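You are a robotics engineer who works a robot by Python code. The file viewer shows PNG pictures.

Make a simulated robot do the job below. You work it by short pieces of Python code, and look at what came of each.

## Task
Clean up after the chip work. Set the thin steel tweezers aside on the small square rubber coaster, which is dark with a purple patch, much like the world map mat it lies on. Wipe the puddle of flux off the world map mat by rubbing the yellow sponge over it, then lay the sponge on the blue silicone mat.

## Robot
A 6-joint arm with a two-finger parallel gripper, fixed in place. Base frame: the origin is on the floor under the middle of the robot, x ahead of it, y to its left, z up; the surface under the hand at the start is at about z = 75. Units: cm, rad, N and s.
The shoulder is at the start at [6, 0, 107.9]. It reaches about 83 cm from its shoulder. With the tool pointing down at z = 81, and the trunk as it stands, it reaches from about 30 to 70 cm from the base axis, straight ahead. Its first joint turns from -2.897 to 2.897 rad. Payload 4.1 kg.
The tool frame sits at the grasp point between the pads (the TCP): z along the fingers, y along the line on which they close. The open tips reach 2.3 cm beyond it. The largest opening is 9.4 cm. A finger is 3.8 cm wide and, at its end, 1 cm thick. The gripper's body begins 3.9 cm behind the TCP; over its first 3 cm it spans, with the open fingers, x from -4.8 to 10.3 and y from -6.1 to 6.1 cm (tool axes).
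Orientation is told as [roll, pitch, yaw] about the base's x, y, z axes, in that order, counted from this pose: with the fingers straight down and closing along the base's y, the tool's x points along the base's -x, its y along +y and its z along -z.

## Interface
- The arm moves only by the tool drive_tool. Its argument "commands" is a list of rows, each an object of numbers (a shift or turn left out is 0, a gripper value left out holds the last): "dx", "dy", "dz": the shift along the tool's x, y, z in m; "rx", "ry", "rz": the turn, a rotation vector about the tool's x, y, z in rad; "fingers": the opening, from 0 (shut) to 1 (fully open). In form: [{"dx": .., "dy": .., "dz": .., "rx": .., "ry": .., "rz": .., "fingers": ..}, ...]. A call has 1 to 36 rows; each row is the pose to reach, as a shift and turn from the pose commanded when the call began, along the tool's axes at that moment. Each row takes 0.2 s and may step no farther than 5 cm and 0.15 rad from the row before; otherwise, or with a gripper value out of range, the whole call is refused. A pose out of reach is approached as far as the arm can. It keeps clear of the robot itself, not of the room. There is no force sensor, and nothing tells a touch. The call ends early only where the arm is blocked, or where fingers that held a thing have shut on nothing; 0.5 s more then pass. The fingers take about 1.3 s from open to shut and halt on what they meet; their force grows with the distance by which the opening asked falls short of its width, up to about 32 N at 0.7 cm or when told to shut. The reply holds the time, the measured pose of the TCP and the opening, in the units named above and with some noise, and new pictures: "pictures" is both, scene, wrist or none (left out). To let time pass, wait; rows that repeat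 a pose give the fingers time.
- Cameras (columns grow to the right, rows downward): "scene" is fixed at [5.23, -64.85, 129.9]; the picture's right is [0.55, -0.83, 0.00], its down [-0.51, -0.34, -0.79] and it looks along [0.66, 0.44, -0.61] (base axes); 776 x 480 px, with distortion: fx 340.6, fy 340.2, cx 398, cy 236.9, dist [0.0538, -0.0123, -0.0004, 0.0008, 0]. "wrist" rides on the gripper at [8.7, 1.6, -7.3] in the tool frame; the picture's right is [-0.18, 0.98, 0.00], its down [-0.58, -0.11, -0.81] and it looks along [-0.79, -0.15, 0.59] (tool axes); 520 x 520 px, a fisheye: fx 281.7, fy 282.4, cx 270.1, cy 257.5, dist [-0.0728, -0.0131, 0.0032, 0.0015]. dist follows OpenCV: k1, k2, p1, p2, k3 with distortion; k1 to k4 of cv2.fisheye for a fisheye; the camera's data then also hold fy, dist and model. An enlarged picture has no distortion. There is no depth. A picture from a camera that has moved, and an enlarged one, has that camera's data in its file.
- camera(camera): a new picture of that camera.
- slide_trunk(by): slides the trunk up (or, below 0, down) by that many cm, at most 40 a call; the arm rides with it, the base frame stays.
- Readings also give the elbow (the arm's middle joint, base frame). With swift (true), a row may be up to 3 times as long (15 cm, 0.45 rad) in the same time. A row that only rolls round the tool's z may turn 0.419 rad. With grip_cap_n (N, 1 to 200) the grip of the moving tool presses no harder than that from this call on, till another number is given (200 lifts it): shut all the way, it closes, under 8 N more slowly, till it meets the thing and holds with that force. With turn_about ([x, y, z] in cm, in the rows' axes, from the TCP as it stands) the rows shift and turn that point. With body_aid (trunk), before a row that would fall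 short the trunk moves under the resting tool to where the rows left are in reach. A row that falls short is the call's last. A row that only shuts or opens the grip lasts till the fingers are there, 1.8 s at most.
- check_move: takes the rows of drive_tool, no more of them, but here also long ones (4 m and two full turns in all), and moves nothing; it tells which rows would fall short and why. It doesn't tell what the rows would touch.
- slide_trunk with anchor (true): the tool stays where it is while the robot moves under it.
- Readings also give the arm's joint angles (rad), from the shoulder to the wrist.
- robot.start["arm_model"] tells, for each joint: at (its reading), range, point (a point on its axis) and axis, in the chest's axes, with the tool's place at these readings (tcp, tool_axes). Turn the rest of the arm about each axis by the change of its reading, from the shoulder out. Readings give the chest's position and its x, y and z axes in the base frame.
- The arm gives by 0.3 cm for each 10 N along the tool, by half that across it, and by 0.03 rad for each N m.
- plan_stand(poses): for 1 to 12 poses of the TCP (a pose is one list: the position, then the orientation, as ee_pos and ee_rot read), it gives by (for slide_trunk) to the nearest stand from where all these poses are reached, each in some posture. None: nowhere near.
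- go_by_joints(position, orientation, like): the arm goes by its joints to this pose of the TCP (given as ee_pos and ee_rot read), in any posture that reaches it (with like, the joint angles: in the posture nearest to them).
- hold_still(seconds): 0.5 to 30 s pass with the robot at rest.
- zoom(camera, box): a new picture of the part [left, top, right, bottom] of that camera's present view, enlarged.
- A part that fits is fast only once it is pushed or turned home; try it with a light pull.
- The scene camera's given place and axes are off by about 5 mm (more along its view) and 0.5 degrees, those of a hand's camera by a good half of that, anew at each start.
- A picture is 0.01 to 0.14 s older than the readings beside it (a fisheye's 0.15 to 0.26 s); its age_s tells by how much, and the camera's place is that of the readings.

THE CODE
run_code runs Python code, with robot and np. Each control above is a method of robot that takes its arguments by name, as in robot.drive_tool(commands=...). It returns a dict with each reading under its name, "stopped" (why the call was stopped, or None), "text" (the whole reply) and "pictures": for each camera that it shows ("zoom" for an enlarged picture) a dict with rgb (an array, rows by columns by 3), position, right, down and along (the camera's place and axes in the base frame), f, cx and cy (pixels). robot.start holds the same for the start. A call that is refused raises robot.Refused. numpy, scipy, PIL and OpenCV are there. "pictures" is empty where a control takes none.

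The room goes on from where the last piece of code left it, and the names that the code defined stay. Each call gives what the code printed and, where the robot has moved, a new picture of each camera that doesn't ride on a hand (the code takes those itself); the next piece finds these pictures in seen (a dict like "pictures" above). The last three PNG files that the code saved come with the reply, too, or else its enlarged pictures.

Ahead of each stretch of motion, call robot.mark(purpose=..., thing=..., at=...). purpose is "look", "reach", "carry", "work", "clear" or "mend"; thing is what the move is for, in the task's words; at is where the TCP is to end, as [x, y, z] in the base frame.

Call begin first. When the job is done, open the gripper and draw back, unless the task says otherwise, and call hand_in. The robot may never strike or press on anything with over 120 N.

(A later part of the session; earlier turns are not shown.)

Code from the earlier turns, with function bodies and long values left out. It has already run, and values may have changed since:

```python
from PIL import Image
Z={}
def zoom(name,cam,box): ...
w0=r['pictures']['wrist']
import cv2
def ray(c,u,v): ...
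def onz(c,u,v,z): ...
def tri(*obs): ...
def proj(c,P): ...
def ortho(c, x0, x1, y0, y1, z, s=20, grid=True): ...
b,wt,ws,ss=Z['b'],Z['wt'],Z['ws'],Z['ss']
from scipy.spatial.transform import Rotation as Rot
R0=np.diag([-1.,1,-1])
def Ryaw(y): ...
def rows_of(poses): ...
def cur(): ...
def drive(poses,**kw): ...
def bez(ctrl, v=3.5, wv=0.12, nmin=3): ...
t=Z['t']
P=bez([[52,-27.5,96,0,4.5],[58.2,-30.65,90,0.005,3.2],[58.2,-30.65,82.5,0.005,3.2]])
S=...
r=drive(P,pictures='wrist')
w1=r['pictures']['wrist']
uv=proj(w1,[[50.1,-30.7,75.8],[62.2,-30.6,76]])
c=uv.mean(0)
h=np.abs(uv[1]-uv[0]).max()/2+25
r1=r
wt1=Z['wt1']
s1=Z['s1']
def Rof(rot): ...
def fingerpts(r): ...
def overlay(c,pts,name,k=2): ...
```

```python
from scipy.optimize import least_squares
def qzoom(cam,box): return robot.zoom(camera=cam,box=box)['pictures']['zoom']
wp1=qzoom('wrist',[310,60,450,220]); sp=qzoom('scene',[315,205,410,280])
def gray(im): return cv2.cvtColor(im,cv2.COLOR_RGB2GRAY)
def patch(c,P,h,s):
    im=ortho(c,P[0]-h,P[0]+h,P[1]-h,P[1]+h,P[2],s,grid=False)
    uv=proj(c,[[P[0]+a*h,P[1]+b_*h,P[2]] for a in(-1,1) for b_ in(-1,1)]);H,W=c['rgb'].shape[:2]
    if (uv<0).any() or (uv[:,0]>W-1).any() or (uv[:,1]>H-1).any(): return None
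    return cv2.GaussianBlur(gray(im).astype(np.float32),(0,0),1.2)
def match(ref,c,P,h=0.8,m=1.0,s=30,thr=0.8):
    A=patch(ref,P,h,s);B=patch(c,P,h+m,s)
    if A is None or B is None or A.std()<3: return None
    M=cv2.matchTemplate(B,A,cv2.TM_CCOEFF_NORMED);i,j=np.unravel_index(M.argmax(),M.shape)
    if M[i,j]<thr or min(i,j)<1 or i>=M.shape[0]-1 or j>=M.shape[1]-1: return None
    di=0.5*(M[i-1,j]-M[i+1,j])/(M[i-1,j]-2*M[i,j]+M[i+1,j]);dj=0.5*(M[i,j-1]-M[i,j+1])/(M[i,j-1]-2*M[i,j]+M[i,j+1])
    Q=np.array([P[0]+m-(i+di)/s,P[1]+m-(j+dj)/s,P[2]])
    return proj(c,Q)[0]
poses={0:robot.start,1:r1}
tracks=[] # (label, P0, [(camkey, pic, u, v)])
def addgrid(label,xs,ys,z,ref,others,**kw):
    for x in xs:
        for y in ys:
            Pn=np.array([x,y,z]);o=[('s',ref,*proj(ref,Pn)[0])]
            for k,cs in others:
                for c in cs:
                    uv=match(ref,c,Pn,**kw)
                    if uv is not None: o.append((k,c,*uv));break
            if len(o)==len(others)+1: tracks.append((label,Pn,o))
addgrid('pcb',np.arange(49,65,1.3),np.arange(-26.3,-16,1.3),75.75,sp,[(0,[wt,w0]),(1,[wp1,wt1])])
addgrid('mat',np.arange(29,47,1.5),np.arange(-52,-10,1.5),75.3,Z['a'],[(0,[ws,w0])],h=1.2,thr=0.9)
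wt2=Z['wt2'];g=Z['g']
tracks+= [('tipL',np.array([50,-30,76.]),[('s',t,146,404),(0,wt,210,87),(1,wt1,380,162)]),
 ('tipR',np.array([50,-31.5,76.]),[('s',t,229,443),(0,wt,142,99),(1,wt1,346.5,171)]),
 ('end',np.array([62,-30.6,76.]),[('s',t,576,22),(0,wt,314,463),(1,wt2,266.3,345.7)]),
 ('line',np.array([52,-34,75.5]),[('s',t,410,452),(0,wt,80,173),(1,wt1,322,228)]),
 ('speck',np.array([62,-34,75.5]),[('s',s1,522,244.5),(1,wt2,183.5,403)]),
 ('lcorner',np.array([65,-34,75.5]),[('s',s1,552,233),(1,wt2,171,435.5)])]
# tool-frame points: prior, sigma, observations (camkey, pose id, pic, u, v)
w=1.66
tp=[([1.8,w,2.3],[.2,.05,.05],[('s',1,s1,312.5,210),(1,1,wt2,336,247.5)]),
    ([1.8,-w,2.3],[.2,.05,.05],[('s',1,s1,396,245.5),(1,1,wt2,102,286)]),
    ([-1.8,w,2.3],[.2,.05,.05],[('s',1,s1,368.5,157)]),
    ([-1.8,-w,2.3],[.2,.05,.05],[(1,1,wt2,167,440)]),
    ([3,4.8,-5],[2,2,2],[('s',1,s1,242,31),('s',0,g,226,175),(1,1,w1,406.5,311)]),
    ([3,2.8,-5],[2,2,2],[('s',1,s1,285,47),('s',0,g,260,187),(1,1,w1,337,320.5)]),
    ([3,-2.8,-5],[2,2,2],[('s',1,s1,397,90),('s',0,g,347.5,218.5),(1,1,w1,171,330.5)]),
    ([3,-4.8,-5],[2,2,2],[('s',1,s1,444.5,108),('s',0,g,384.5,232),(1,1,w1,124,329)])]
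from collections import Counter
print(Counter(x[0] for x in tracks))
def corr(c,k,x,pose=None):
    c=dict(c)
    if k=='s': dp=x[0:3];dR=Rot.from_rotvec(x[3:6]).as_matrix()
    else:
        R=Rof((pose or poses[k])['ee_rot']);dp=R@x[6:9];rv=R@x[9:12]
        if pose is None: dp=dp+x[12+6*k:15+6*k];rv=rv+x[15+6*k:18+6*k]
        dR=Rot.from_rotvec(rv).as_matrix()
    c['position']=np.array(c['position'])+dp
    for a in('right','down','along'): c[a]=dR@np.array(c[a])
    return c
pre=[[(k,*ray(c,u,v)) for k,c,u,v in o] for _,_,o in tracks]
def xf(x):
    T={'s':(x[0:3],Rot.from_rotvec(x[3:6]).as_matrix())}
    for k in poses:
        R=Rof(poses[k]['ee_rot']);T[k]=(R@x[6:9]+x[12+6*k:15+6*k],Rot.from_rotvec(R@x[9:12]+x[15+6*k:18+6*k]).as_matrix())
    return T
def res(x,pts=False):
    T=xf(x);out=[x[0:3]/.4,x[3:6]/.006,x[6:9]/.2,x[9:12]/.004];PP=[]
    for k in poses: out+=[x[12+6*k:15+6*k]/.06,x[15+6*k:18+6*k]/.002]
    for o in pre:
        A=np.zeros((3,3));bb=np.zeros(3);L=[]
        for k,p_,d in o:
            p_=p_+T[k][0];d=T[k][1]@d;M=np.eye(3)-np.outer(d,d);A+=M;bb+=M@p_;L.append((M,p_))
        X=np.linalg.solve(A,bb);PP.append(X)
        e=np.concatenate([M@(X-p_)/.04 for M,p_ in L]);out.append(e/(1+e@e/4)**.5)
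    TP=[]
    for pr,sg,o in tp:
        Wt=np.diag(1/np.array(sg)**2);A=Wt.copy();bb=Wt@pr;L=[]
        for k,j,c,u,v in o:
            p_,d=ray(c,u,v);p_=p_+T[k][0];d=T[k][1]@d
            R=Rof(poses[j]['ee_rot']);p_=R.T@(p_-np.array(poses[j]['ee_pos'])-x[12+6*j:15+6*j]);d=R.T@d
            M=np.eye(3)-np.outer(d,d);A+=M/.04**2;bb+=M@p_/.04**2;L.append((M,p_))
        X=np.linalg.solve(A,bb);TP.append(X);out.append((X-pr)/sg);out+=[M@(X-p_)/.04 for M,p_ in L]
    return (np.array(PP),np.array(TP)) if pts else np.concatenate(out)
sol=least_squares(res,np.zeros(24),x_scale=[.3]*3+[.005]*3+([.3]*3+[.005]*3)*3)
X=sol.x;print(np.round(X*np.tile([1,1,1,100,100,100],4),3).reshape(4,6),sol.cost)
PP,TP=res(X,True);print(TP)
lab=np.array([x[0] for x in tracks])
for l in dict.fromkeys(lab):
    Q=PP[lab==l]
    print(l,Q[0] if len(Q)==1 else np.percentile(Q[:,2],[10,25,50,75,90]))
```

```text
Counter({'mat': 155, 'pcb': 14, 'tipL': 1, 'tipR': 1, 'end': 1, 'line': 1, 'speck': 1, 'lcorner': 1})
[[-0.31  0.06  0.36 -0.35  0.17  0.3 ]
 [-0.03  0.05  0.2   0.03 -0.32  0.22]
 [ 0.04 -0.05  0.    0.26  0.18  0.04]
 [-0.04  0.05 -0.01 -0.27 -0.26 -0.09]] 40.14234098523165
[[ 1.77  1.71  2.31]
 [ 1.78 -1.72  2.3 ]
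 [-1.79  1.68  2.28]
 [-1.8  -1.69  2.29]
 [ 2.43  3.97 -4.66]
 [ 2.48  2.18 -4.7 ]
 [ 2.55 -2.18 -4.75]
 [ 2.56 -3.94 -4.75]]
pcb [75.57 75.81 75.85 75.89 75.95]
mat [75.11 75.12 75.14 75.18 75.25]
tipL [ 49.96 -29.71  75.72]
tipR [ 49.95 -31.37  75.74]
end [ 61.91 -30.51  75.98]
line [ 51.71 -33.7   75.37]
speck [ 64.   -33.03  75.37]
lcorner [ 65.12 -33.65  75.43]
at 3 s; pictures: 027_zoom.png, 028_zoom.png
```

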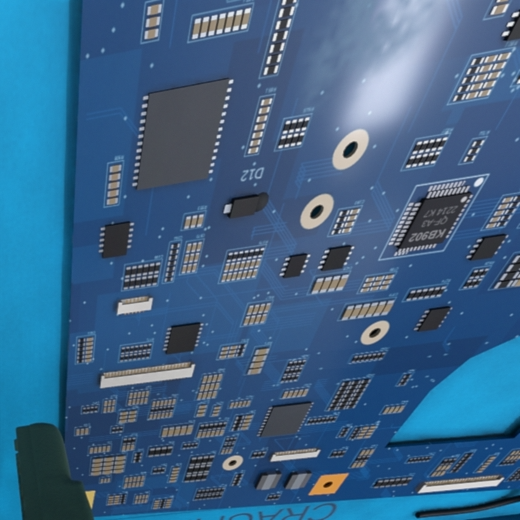

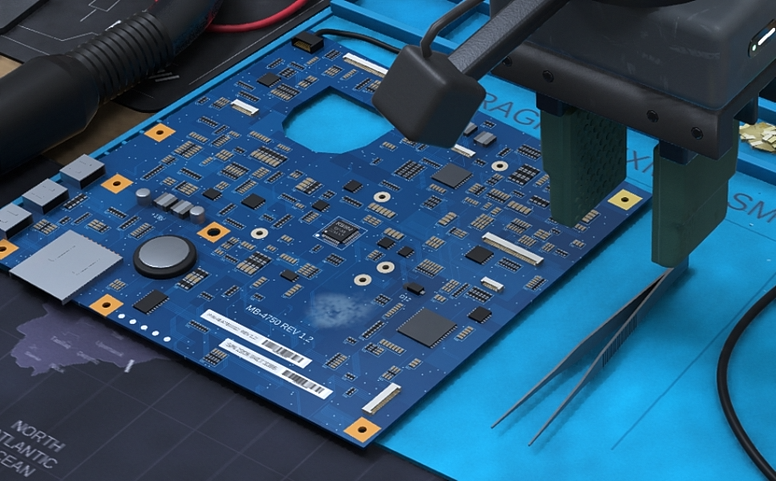

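```python
def S_(c): return corr(c,'s',X)
def W_(c,r): return corr(c,0,X,pose=r)
robot.mark(purpose='reach',thing='thin steel tweezers',at=[58.1,-30.55,77.85])
P=bez([[58.05,-30.6,77.9,0.003,3.2]],v=1.6)
P.append(np.r_[P[-1][:4],0])
r=drive(P,pictures='wrist',grip_cap_n=15); r2=r
zoom('wt3','wrist',[185,100,355,260])
zoom('s2','scene',[370,225,430,280])
```

```text
n 6 cmd [ 58.05 -30.6   77.9    0.     0.  ] | pos [58.05, -30.4, 77.9] rot [0.002, 0.003, 0.006] w 0.12 stopped None t 6.6
wt3 (520, 520, 3) {'position': array([ 49.38, -28.7 ,  85.41]), 'right': array([0.18, 0.98, 0.  ]), 'down': array([ 0.59, -0.11,  0.8 ]), 'along': array([ 0.79, -0.14, -0.6 ]), 'f': 709.8, 'cx': 260.2, 'cy': 497.0, 'age_s': 0.171}
s2 (481, 776, 3) {'position': array([  5.23, -64.85, 129.9 ]), 'right': array([ 0.55, -0.83,  0.  ]), 'down': array([-0.51, -0.34, -0.79]), 'along': array([ 0.66,  0.44, -0.61]), 'f': 2977.6, 'cx': 370.5, 'cy': 104.2, 'age_s': 0.122}
at 7 s; pictures: scene, wt3.png, s2.png
```

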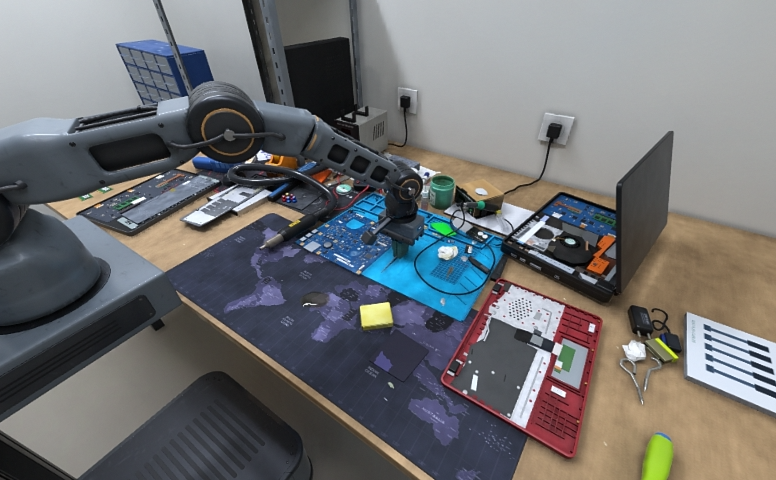

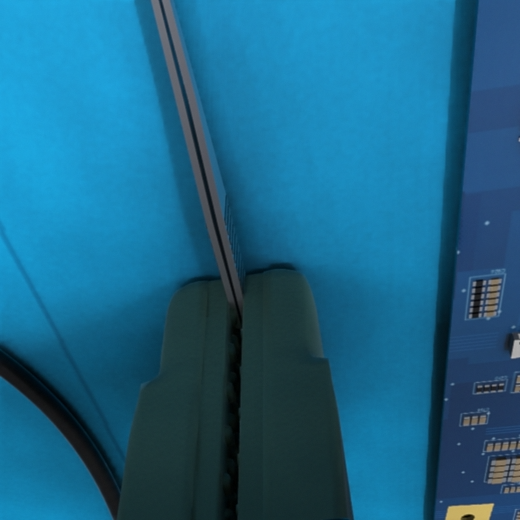

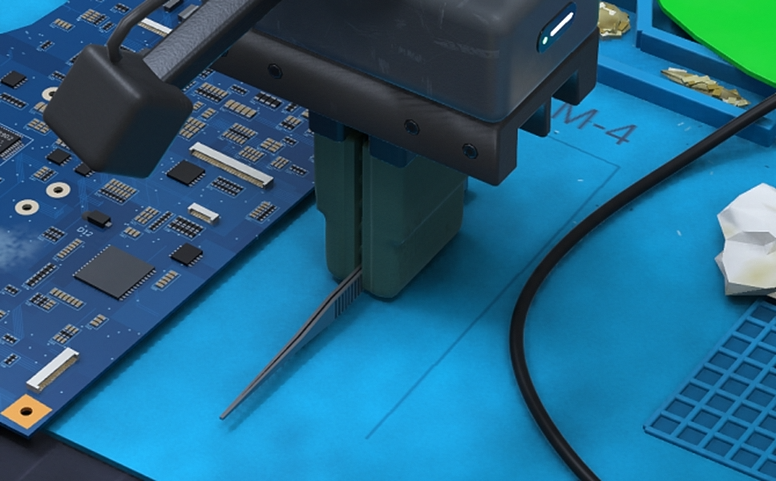

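```python
ssc=S_(ss);wsc=corr(ws,0,X)
print(tri((ssc,288,339),(wsc,310,260)))
C=np.array([onz(ssc,u,v,75.4) for u,v in[(286,339),(453,443),(579,292),(416,186)]]);print(C,C.mean(0))
print('sides',np.linalg.norm(C-np.roll(C,1,0),axis=1),'diag',np.arctan2(*(C[2]-C[0])[[1,0]]))
Image.fromarray(ortho(ssc,27,47,-53,-29,75.4,40)).save('o1.png')
Image.fromarray(ortho(wsc,27,47,-53,-29,75.4,40)).save('o2.png')
Image.fromarray(ortho(S_(Z['p']),28,44,-31,-15,75.15,40)).save('o3.png')
```

```text
(array([ 31.07, -41.36,  75.12]), [0.05, 0.05])
[[ 30.94 -41.43  75.4 ]
 [ 30.95 -48.74  75.4 ]
 [ 38.63 -49.44  75.4 ]
 [ 39.24 -41.62  75.4 ]] [ 34.94 -45.31  75.4 ]
sides [8.31 7.3  7.71 7.84] diag -0.8049728809228837
at 7 s; pictures: o1.png, o2.png, o3.png
```

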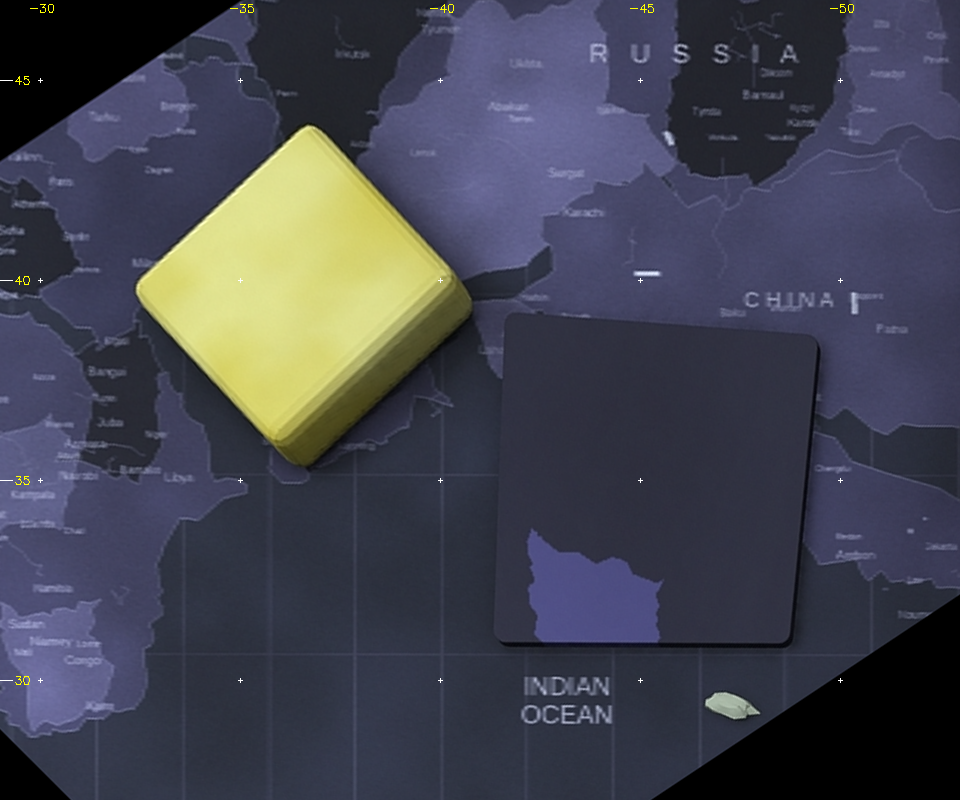

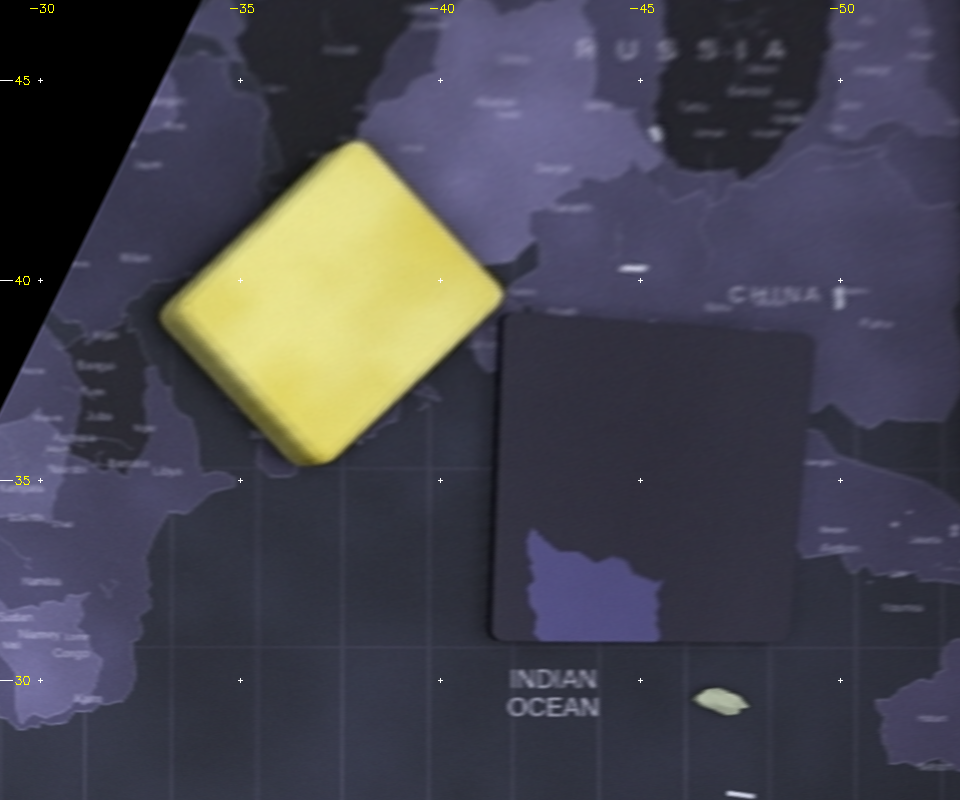

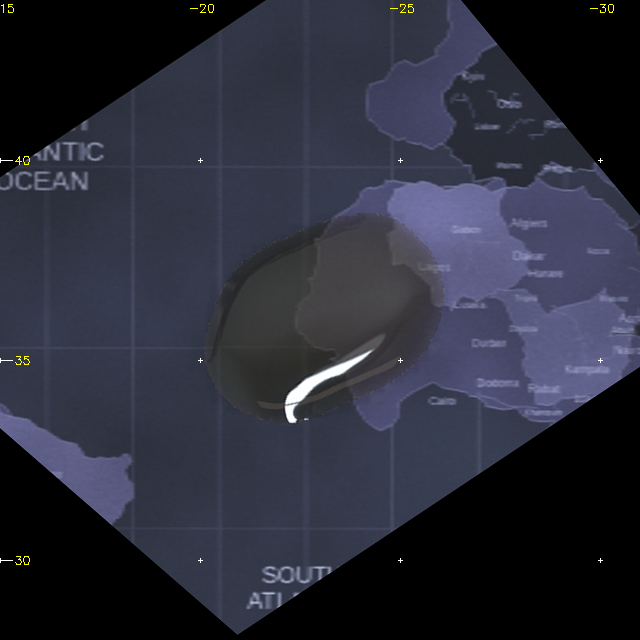

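```python
robot.mark(purpose='carry',thing='thin steel tweezers',at=[36.13,-46.48,77.9])
yw=-0.805
P=bez([[58.05,-30.6,87,0,0],[48,-38.5,88,yw/2,0],[36.13,-46.55,88,yw,0],[36.13,-46.55,80.2,yw,0]],v=3.5)
print(np.array(P))
r=drive(P,pictures='wrist'); r3=r; print(r['text'])
w3=r['pictures']['wrist'];Image.fromarray(w3['rgb']).save('w3.png')
zoom('wt4','wrist',[185,100,355,260])
zoom('s3','scene',[350,305,445,390])
```

```text
[[ 58.04 -30.61  78.34   0.     0.  ]
 [ 57.91 -30.71  79.56  -0.     0.  ]
 [ 57.37 -31.13  81.34  -0.03   0.  ]
 [ 56.12 -32.09  83.22  -0.07   0.  ]
 [ 54.18 -33.56  84.76  -0.15   0.  ]
 [ 51.76 -35.36  85.83  -0.24   0.  ]
 [ 49.09 -37.34  86.45  -0.34   0.  ]
 [ 46.31 -39.36  86.67  -0.44   0.  ]
 [ 43.57 -41.33  86.51  -0.54   0.  ]
 [ 41.   -43.16  85.94  -0.63   0.  ]
 [ 38.79 -44.71  84.92  -0.71   0.  ]
 [ 37.17 -45.83  83.47  -0.77   0.  ]
 [ 36.36 -46.4   81.85  -0.8    0.  ]
 [ 36.14 -46.54  80.64  -0.8    0.  ]
 [ 36.13 -46.55  80.2   -0.81   0.  ]]
n 15 cmd [ 36.13 -46.55  80.2   -0.81   0.  ] | pos [36.16, -46.47, 80.27] rot [0.002, 0.002, -0.809] w 0.12 stopped None t 10.0
clock: 10.0
ee_pos: [36.16, -46.47, 80.27]
ee_rot: [0.002, 0.002, -0.809]
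width: 0.12
joint angles: [0.995, 1.079, 0.0, 1.285, 0.002, 0.778, -0.188]
elbow: [21.61, -24.43, 119.53]
joints allow a turn about the tool's z of: [3.142, -2.793]
trunk travel left (down, up): [-50.9, 8.1]
chest position: [-0.0, -0.04, 107.79]
chest axes: [[1.0, 0.0, 0.0], [0.0, 1.0, 0.0001], [0.0, -0.0001, 1.0]]
wt4 (520, 520, 3) {'position': array([ 31.39, -39.09,  87.72]), 'right': array([0.84, 0.55, 0.  ]), 'down': array([ 0.32, -0.5 ,  0.81]), 'along': array([ 0.44, -0.68, -0.59]), 'f': 709.8, 'cx': 260.2, 'cy': 497.0, 'age_s': 0.16}
s3 (481, 776, 3) {'position': array([  5.23, -64.85, 129.9 ]), 'right': array([ 0.55, -0.83,  0.  ]), 'down': array([-0.51, -0.34, -0.79]), 'along': array([ 0.66,  0.44, -0.61]), 'f': 1954.9, 'cx': 390.9, 'cy': -390.3, 'age_s': 0.111}
at 10 s; pictures: scene, w3.png, wt4.png, s3.png
```

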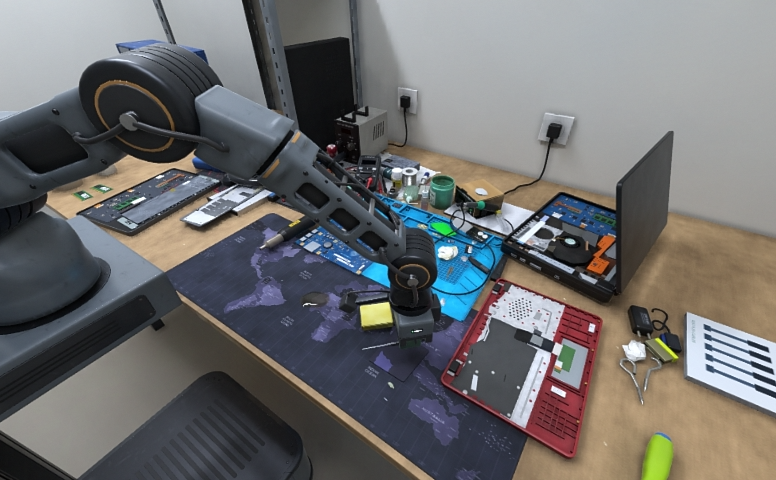

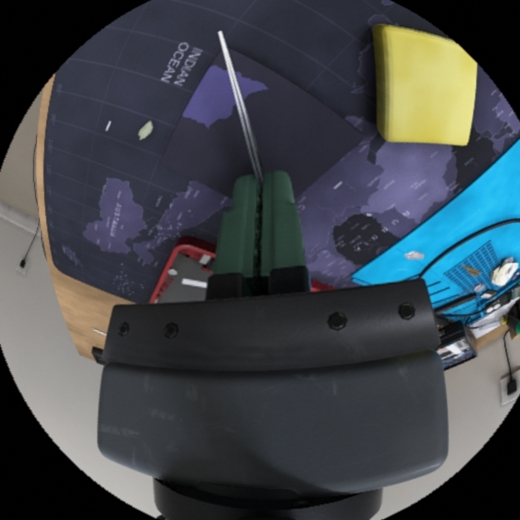

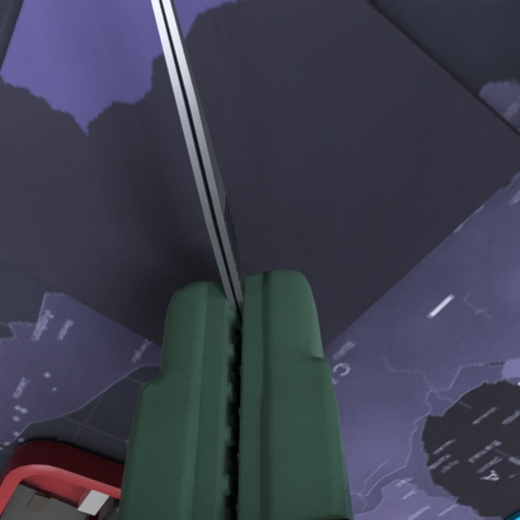

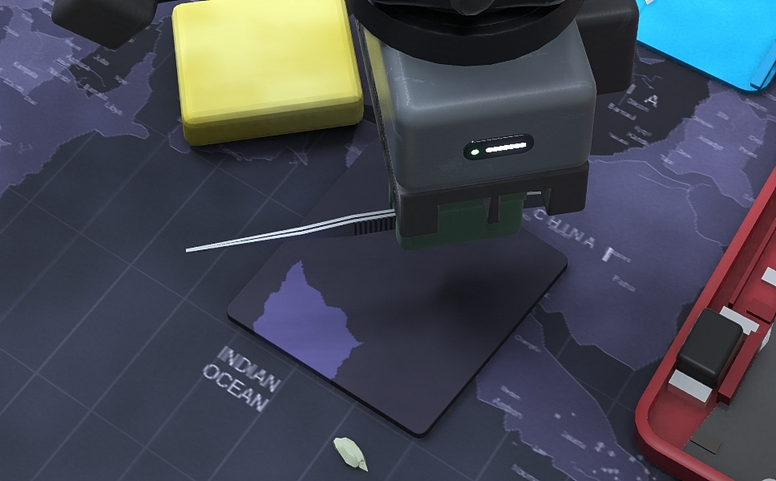

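```python
wt4=W_(Z['wt4'],r3);s3=S_(Z['s3']);w3c=W_(w3,r3)
print('coaster patch',tri((wt4,87,136),(s3,364,342)))
print('white speck on mat',tri((wt4,441,307),(ssc,504,211)),tri((wt4,441,307),(ssc,504,211),(wsc,380,427)))
print('tip',tri((w3c,220.5,32),(s3,186,250)))
ims=[ortho(c,33,45,-43,-31,76.6,40) for c in(ssc,wsc,w3c)]
ims2=[ortho(c,33,45,-43,-31,75.15,40) for c in(ssc,wsc,w3c)]
Image.fromarray(np.vstack([np.hstack(ims),np.hstack(ims2)])).save('o1.png')
ims=[ortho(c,29,42,-52,-39,75.4,40) for c in(ssc,w3c)]
Image.fromarray(np.hstack(ims)).save('o2.png')
```

```text
coaster patch (array([ 32.35, -45.69,  75.71]), [0.04, 0.04])
white speck on mat (array([ 40.08, -45.2 ,  75.42]), [0.07, 0.07]) (array([ 40.33, -45.17,  75.11]), [0.21, 0.1, 0.14])
tip (array([ 30.56, -40.48,  78.48]), [0.04, 0.04])
at 10 s; pictures: o1.png, o2.png
```

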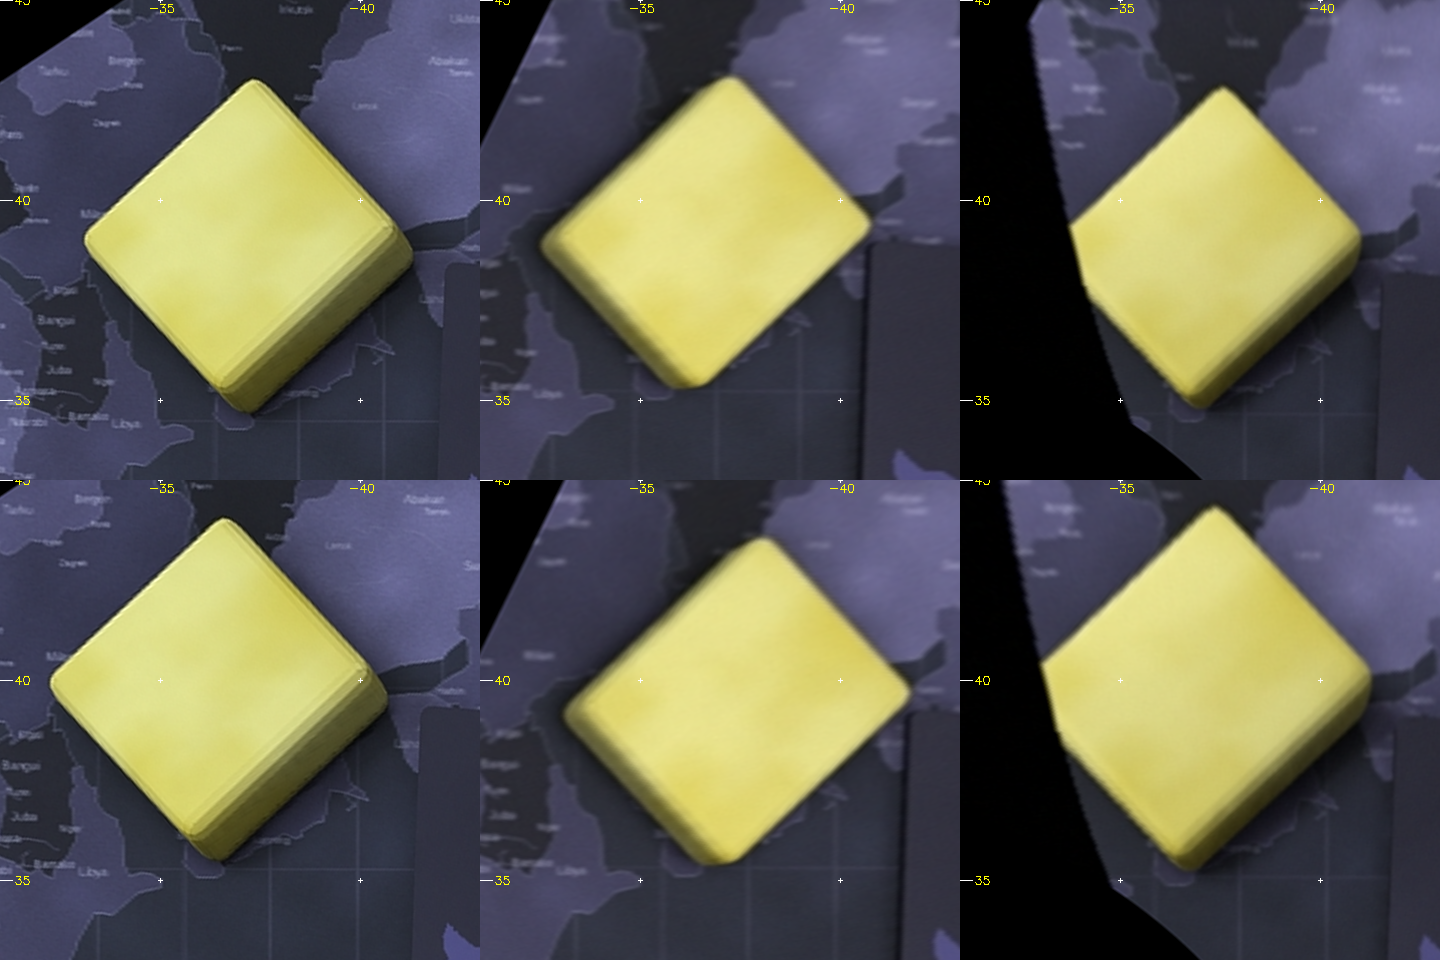

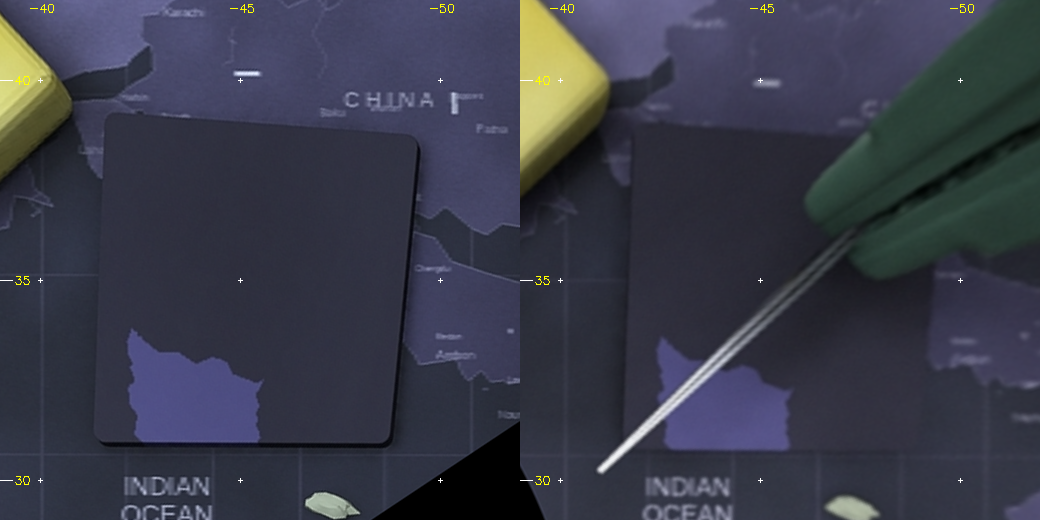

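```python
robot.mark(purpose='carry',thing='thin steel tweezers',at=[36.1,-46.55,77.87])
P=bez([[36.08,-46.62,77.85,yw,0]],v=0.9)
r=drive(P)
robot.mark(purpose='clear',thing='thin steel tweezers',at=[36.1,-46.55,77.87])
P=[np.r_[cur()[:4],w_] for w_ in(0.6,1.2,1.9,2.6,2.6)]
r=drive(P,pictures='wrist'); r4=r
w4=r['pictures']['wrist'];Image.fromarray(w4['rgb']).save('w4.png')
zoom('wt5','wrist',[185,100,355,260])
zoom('s4','scene',[350,305,445,390])
```

```text
n 4 cmd [ 36.08 -46.62  77.85  -0.81   0.  ] | pos [36.08, -46.63, 77.95] rot [0.002, 0.002, -0.809] w 0.12 stopped None t 11.3
n 5 cmd [ 36.08 -46.62  77.85  -0.81   2.6 ] | pos [36.06, -46.52, 77.86] rot [0.002, 0.002, -0.809] w 2.64 stopped None t 12.8
wt5 (520, 520, 3) {'position': array([ 31.25, -39.17,  85.28]), 'right': array([0.84, 0.55, 0.  ]), 'down': array([ 0.32, -0.5 ,  0.81]), 'along': array([ 0.44, -0.68, -0.59]), 'f': 709.8, 'cx': 260.2, 'cy': 497.0, 'age_s': 0.185}
s4 (481, 776, 3) {'position': array([  5.23, -64.85, 129.9 ]), 'right': array([ 0.55, -0.83,  0.  ]), 'down': array([-0.51, -0.34, -0.79]), 'along': array([ 0.66,  0.44, -0.61]), 'f': 1954.9, 'cx': 390.9, 'cy': -390.3, 'age_s': 0.103}
at 13 s; pictures: scene, w4.png, wt5.png, s4.png
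```

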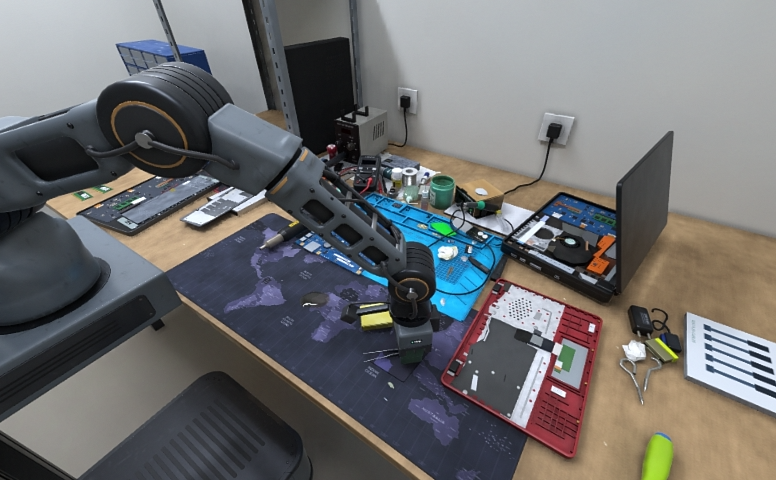

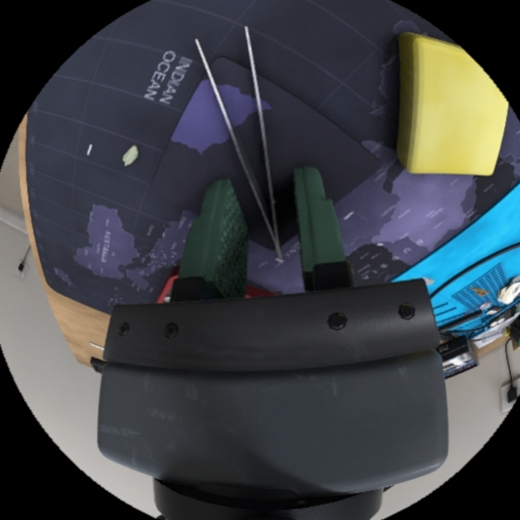

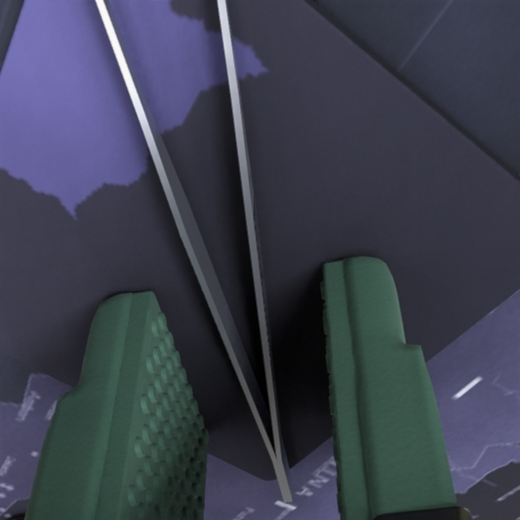

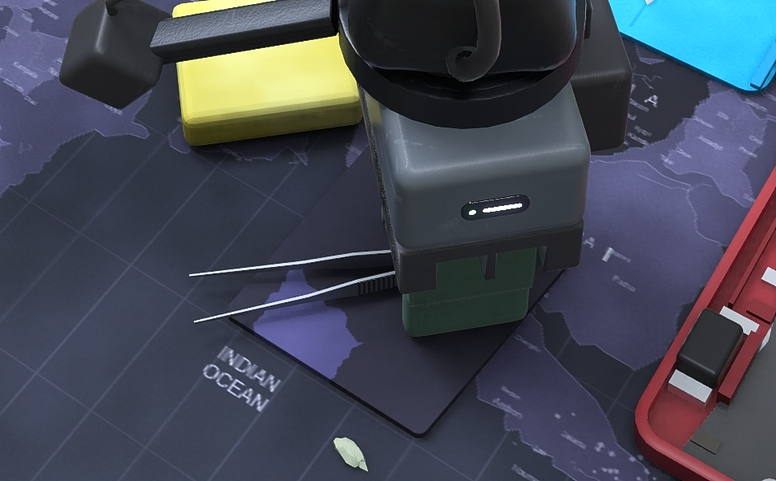

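```python
ys=-0.83
robot.mark(purpose='reach',thing='yellow sponge',at=[39.1,-37.0,77.95])
P=bez([[36.08,-46.62,84.5,yw,2.6],[36.6,-45,85,yw,6],[39.1,-37.08,85,ys,7.6],[39.1,-37.08,81,ys,7.6]],v=2.6)
print(np.array(P))
r=drive(P,pictures='wrist'); r5=r
w5=r['pictures']['wrist'];Image.fromarray(w5['rgb']).save('w5.png')
ws5=qzoom('wrist',[160,85,370,265])
Image.fromarray(np.hstack([ortho(W_(ws5,r5),33,45,-43,-31,z_,40) for z_ in(76.7,75.2)])).save('o1.png')
zoom('s5','scene',[345,295,445,390])
```

```text
[[ 36.08 -46.62  78.3   -0.81   2.61]
 [ 36.1  -46.57  79.52  -0.81   2.69]
 [ 36.18 -46.3   81.29  -0.81   3.05]
 [ 36.51 -45.28  83.16  -0.81   4.01]
 [ 37.15 -43.25  84.14  -0.81   5.32]
 [ 37.86 -41.    84.16  -0.82   6.37]
 [ 38.49 -39.    83.58  -0.82   7.08]
 [ 38.93 -37.62  82.53  -0.83   7.47]
 [ 39.09 -37.12  81.45  -0.83   7.59]
 [ 39.1  -37.08  81.    -0.83   7.6 ]]
n 10 cmd [ 39.1  -37.08  81.    -0.83   7.6 ] | pos [39.24, -36.98, 81.09] rot [-0.001, 0.001, -0.825] w 7.46 stopped None t 15.1
s5 (481, 776, 3) {'position': array([  5.23, -64.85, 129.9 ]), 'right': array([ 0.55, -0.83,  0.  ]), 'down': array([-0.51, -0.34, -0.79]), 'along': array([ 0.66,  0.44, -0.61]), 'f': 1747.6, 'cx': 403.4, 'cy': -297.9, 'age_s': 0.095}
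at 15 s; pictures: scene, w5.png, o1.png, s5.png
```

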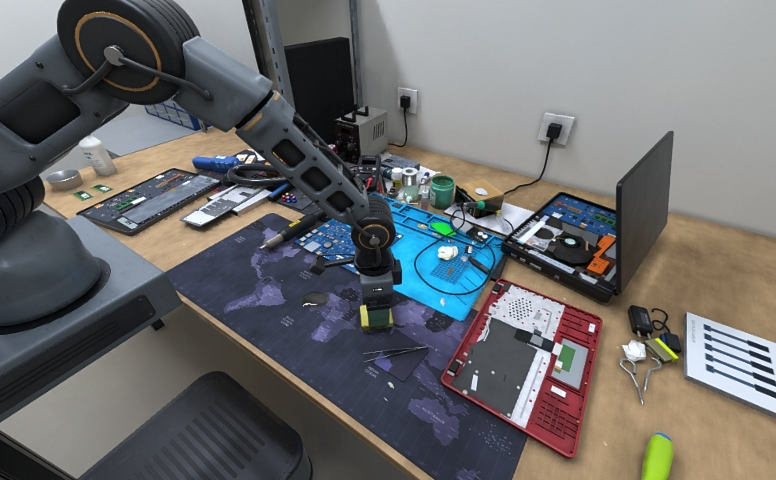

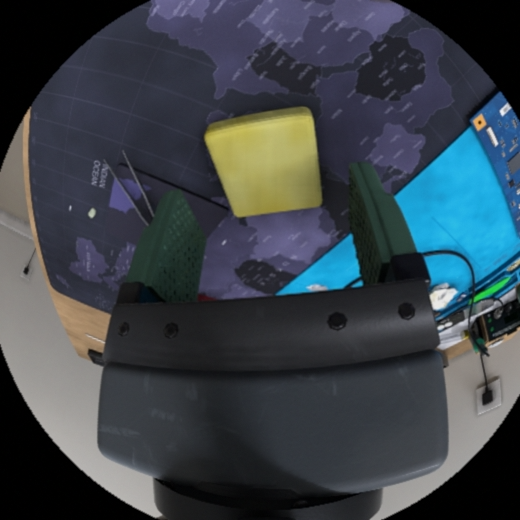

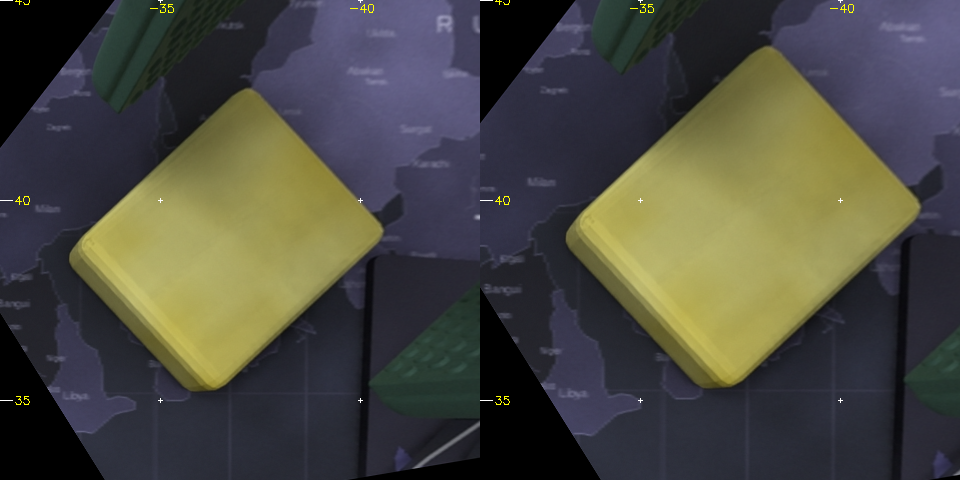

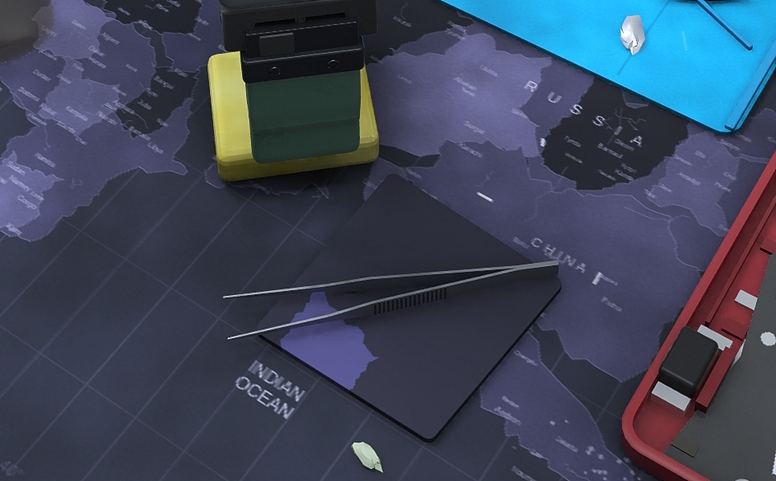

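```python
robot.mark(purpose='reach',thing='yellow sponge',at=[39.1,-36.9,77.95])
P=bez([[39.02,-37.0,77.9,ys,7.6]],v=1.4)
P.append(np.r_[P[-1][:4],0])
r=drive(P,pictures='wrist',grip_cap_n=20); r6=r
zoom('ws6','wrist',[150,110,380,320])
zoom('s6','scene',[345,285,410,345])
```

```text
n 5 cmd [ 39.02 -37.    77.9   -0.83   0.  ] | pos [39.19, -36.87, 78.13] rot [0.0, 0.002, -0.831] w 1.78 stopped None t 19.3
ws6 (520, 520, 3) {'position': array([ 34.34, -29.4 ,  85.52]), 'right': array([0.85, 0.53, 0.  ]), 'down': array([ 0.31, -0.5 ,  0.81]), 'along': array([ 0.42, -0.68, -0.59]), 'f': 512.8, 'cx': 273.7, 'cy': 364.7, 'age_s': 0.181}
s6 (481, 776, 3) {'position': array([  5.23, -64.85, 129.9 ]), 'right': array([ 0.55, -0.83,  0.  ]), 'down': array([-0.51, -0.34, -0.79]), 'along': array([ 0.66,  0.44, -0.61]), 'f': 2747.3, 'cx': 552.7, 'cy': -388.1, 'age_s': 0.099}
at 19 s; pictures: scene, ws6.png, s6.png
```

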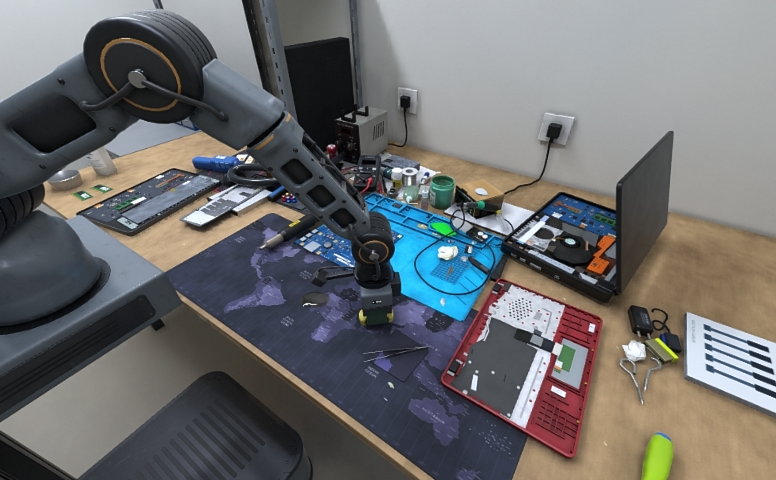

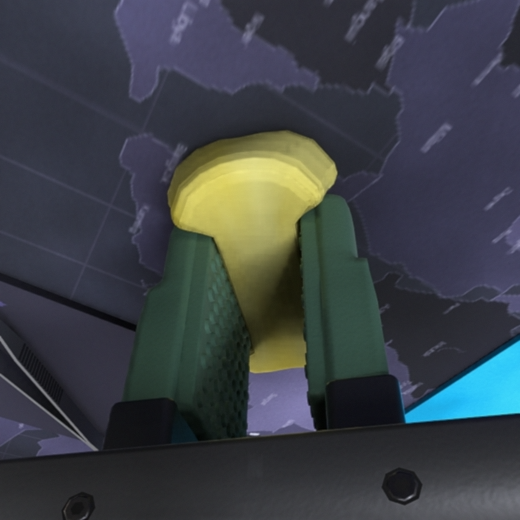

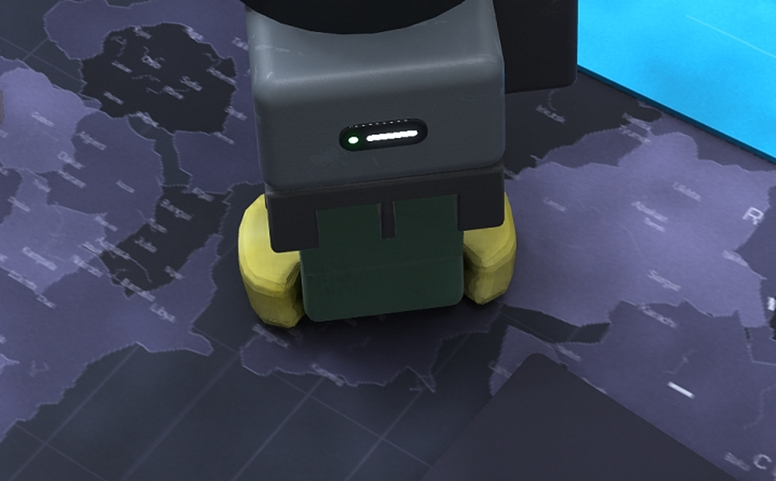

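```python
robot.mark(purpose='mend',thing='yellow sponge',at=[39.1,-36.9,77.95])
P=[np.r_[cur()[:4],w_] for w_ in(3.55,)]
r=drive(P,pictures='wrist'); r7=r
zoom('ws7','wrist',[150,110,380,320])
zoom('s7','scene',[345,285,410,345])
```

```text
n 1 cmd [ 39.02 -37.    77.9   -0.83   3.55] | pos [39.17, -36.86, 78.1] rot [0.0, 0.002, -0.831] w 3.51 stopped None t 20.2
ws7 (520, 520, 3) {'position': array([ 34.32, -29.4 ,  85.5 ]), 'right': array([0.85, 0.53, 0.  ]), 'down': array([ 0.31, -0.5 ,  0.81]), 'along': array([ 0.43, -0.68, -0.59]), 'f': 512.8, 'cx': 273.7, 'cy': 364.7, 'age_s': 0.162}
s7 (481, 776, 3) {'position': array([  5.23, -64.85, 129.9 ]), 'right': array([ 0.55, -0.83,  0.  ]), 'down': array([-0.51, -0.34, -0.79]), 'along': array([ 0.66,  0.44, -0.61]), 'f': 2747.3, 'cx': 552.7, 'cy': -388.1, 'age_s': 0.113}
at 20 s; pictures: scene, ws7.png, s7.png
```

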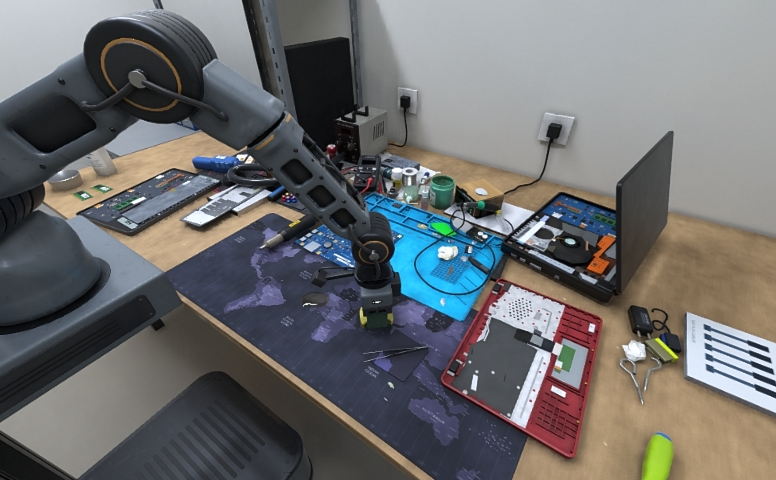

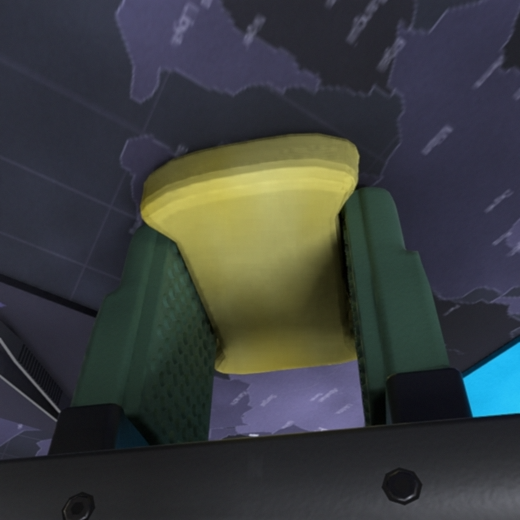

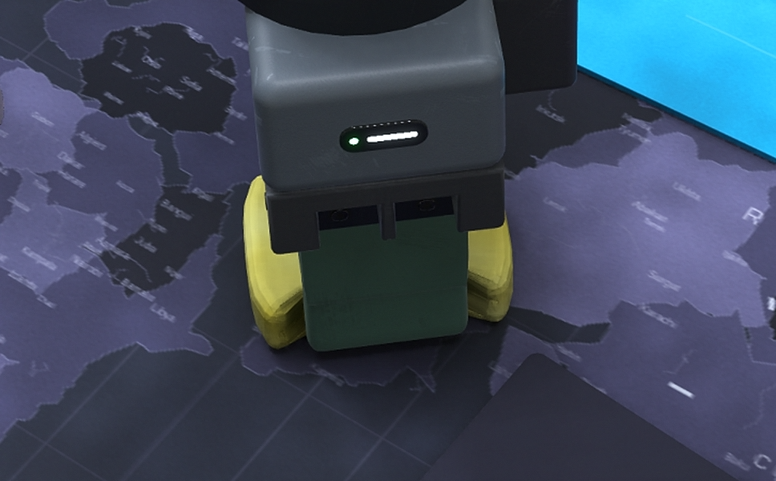

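```python
U=np.array([np.cos(ys),np.sin(ys)]);V=np.array([-np.sin(ys),np.cos(ys)])
PC=np.array([36.0,-23.05])-np.array([0.12,0.12])
st=PC-4.6*V+0.9*U
robot.mark(purpose='carry',thing='yellow sponge',at=[float(st[0]),float(st[1]),77.9])
P=bez([[39.02,-37,82.5,ys,3.55],[st[0],st[1],82.5,ys,3.55],[st[0],st[1],77.8,ys,3.55]],v=2.4)
print(np.array(P))
r=drive(P,pictures='wrist'); r8=r
Image.fromarray(r['pictures']['wrist']['rgb']).save('w8.png')
zoom('ws8','wrist',[150,110,380,320])
zoom('s8','scene',[285,275,365,345])
```

```text
[[ 39.   -36.97  78.32  -0.83   3.55]
 [ 38.78 -36.6   79.36  -0.83   3.55]
 [ 38.14 -35.5   80.44  -0.83   3.55]
 [ 37.16 -33.85  81.12  -0.83   3.55]
 [ 36.04 -31.94  81.34  -0.83   3.55]
 [ 34.92 -30.05  81.09  -0.83   3.55]
 [ 33.96 -28.4   80.38  -0.83   3.55]
 [ 33.32 -27.33  79.27  -0.83   3.55]
 [ 33.11 -26.97  78.22  -0.83   3.55]
 [ 33.09 -26.94  77.8   -0.83   3.55]]
n 10 cmd [ 33.09 -26.94  77.8   -0.83   3.55] | pos [33.15, -26.87, 77.79] rot [0.0, -0.001, -0.829] w 3.52 stopped None t 22.5
ws8 (520, 520, 3) {'position': array([ 28.52, -19.36,  85.2 ]), 'right': array([0.85, 0.53, 0.  ]), 'down': array([ 0.31, -0.5 ,  0.81]), 'along': array([ 0.43, -0.68, -0.59]), 'f': 512.8, 'cx': 273.7, 'cy': 364.7, 'age_s': 0.167}
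s8 (481, 776, 3) {'position': array([  5.23, -64.85, 129.9 ]), 'right': array([ 0.55, -0.83,  0.  ]), 'down': array([-0.51, -0.34, -0.79]), 'along': array([ 0.66,  0.44, -0.61]), 'f': 2349.5, 'cx': 888.9, 'cy': -261.7, 'age_s': 0.118}
at 23 s; pictures: scene, w8.png, ws8.png, s8.png
```

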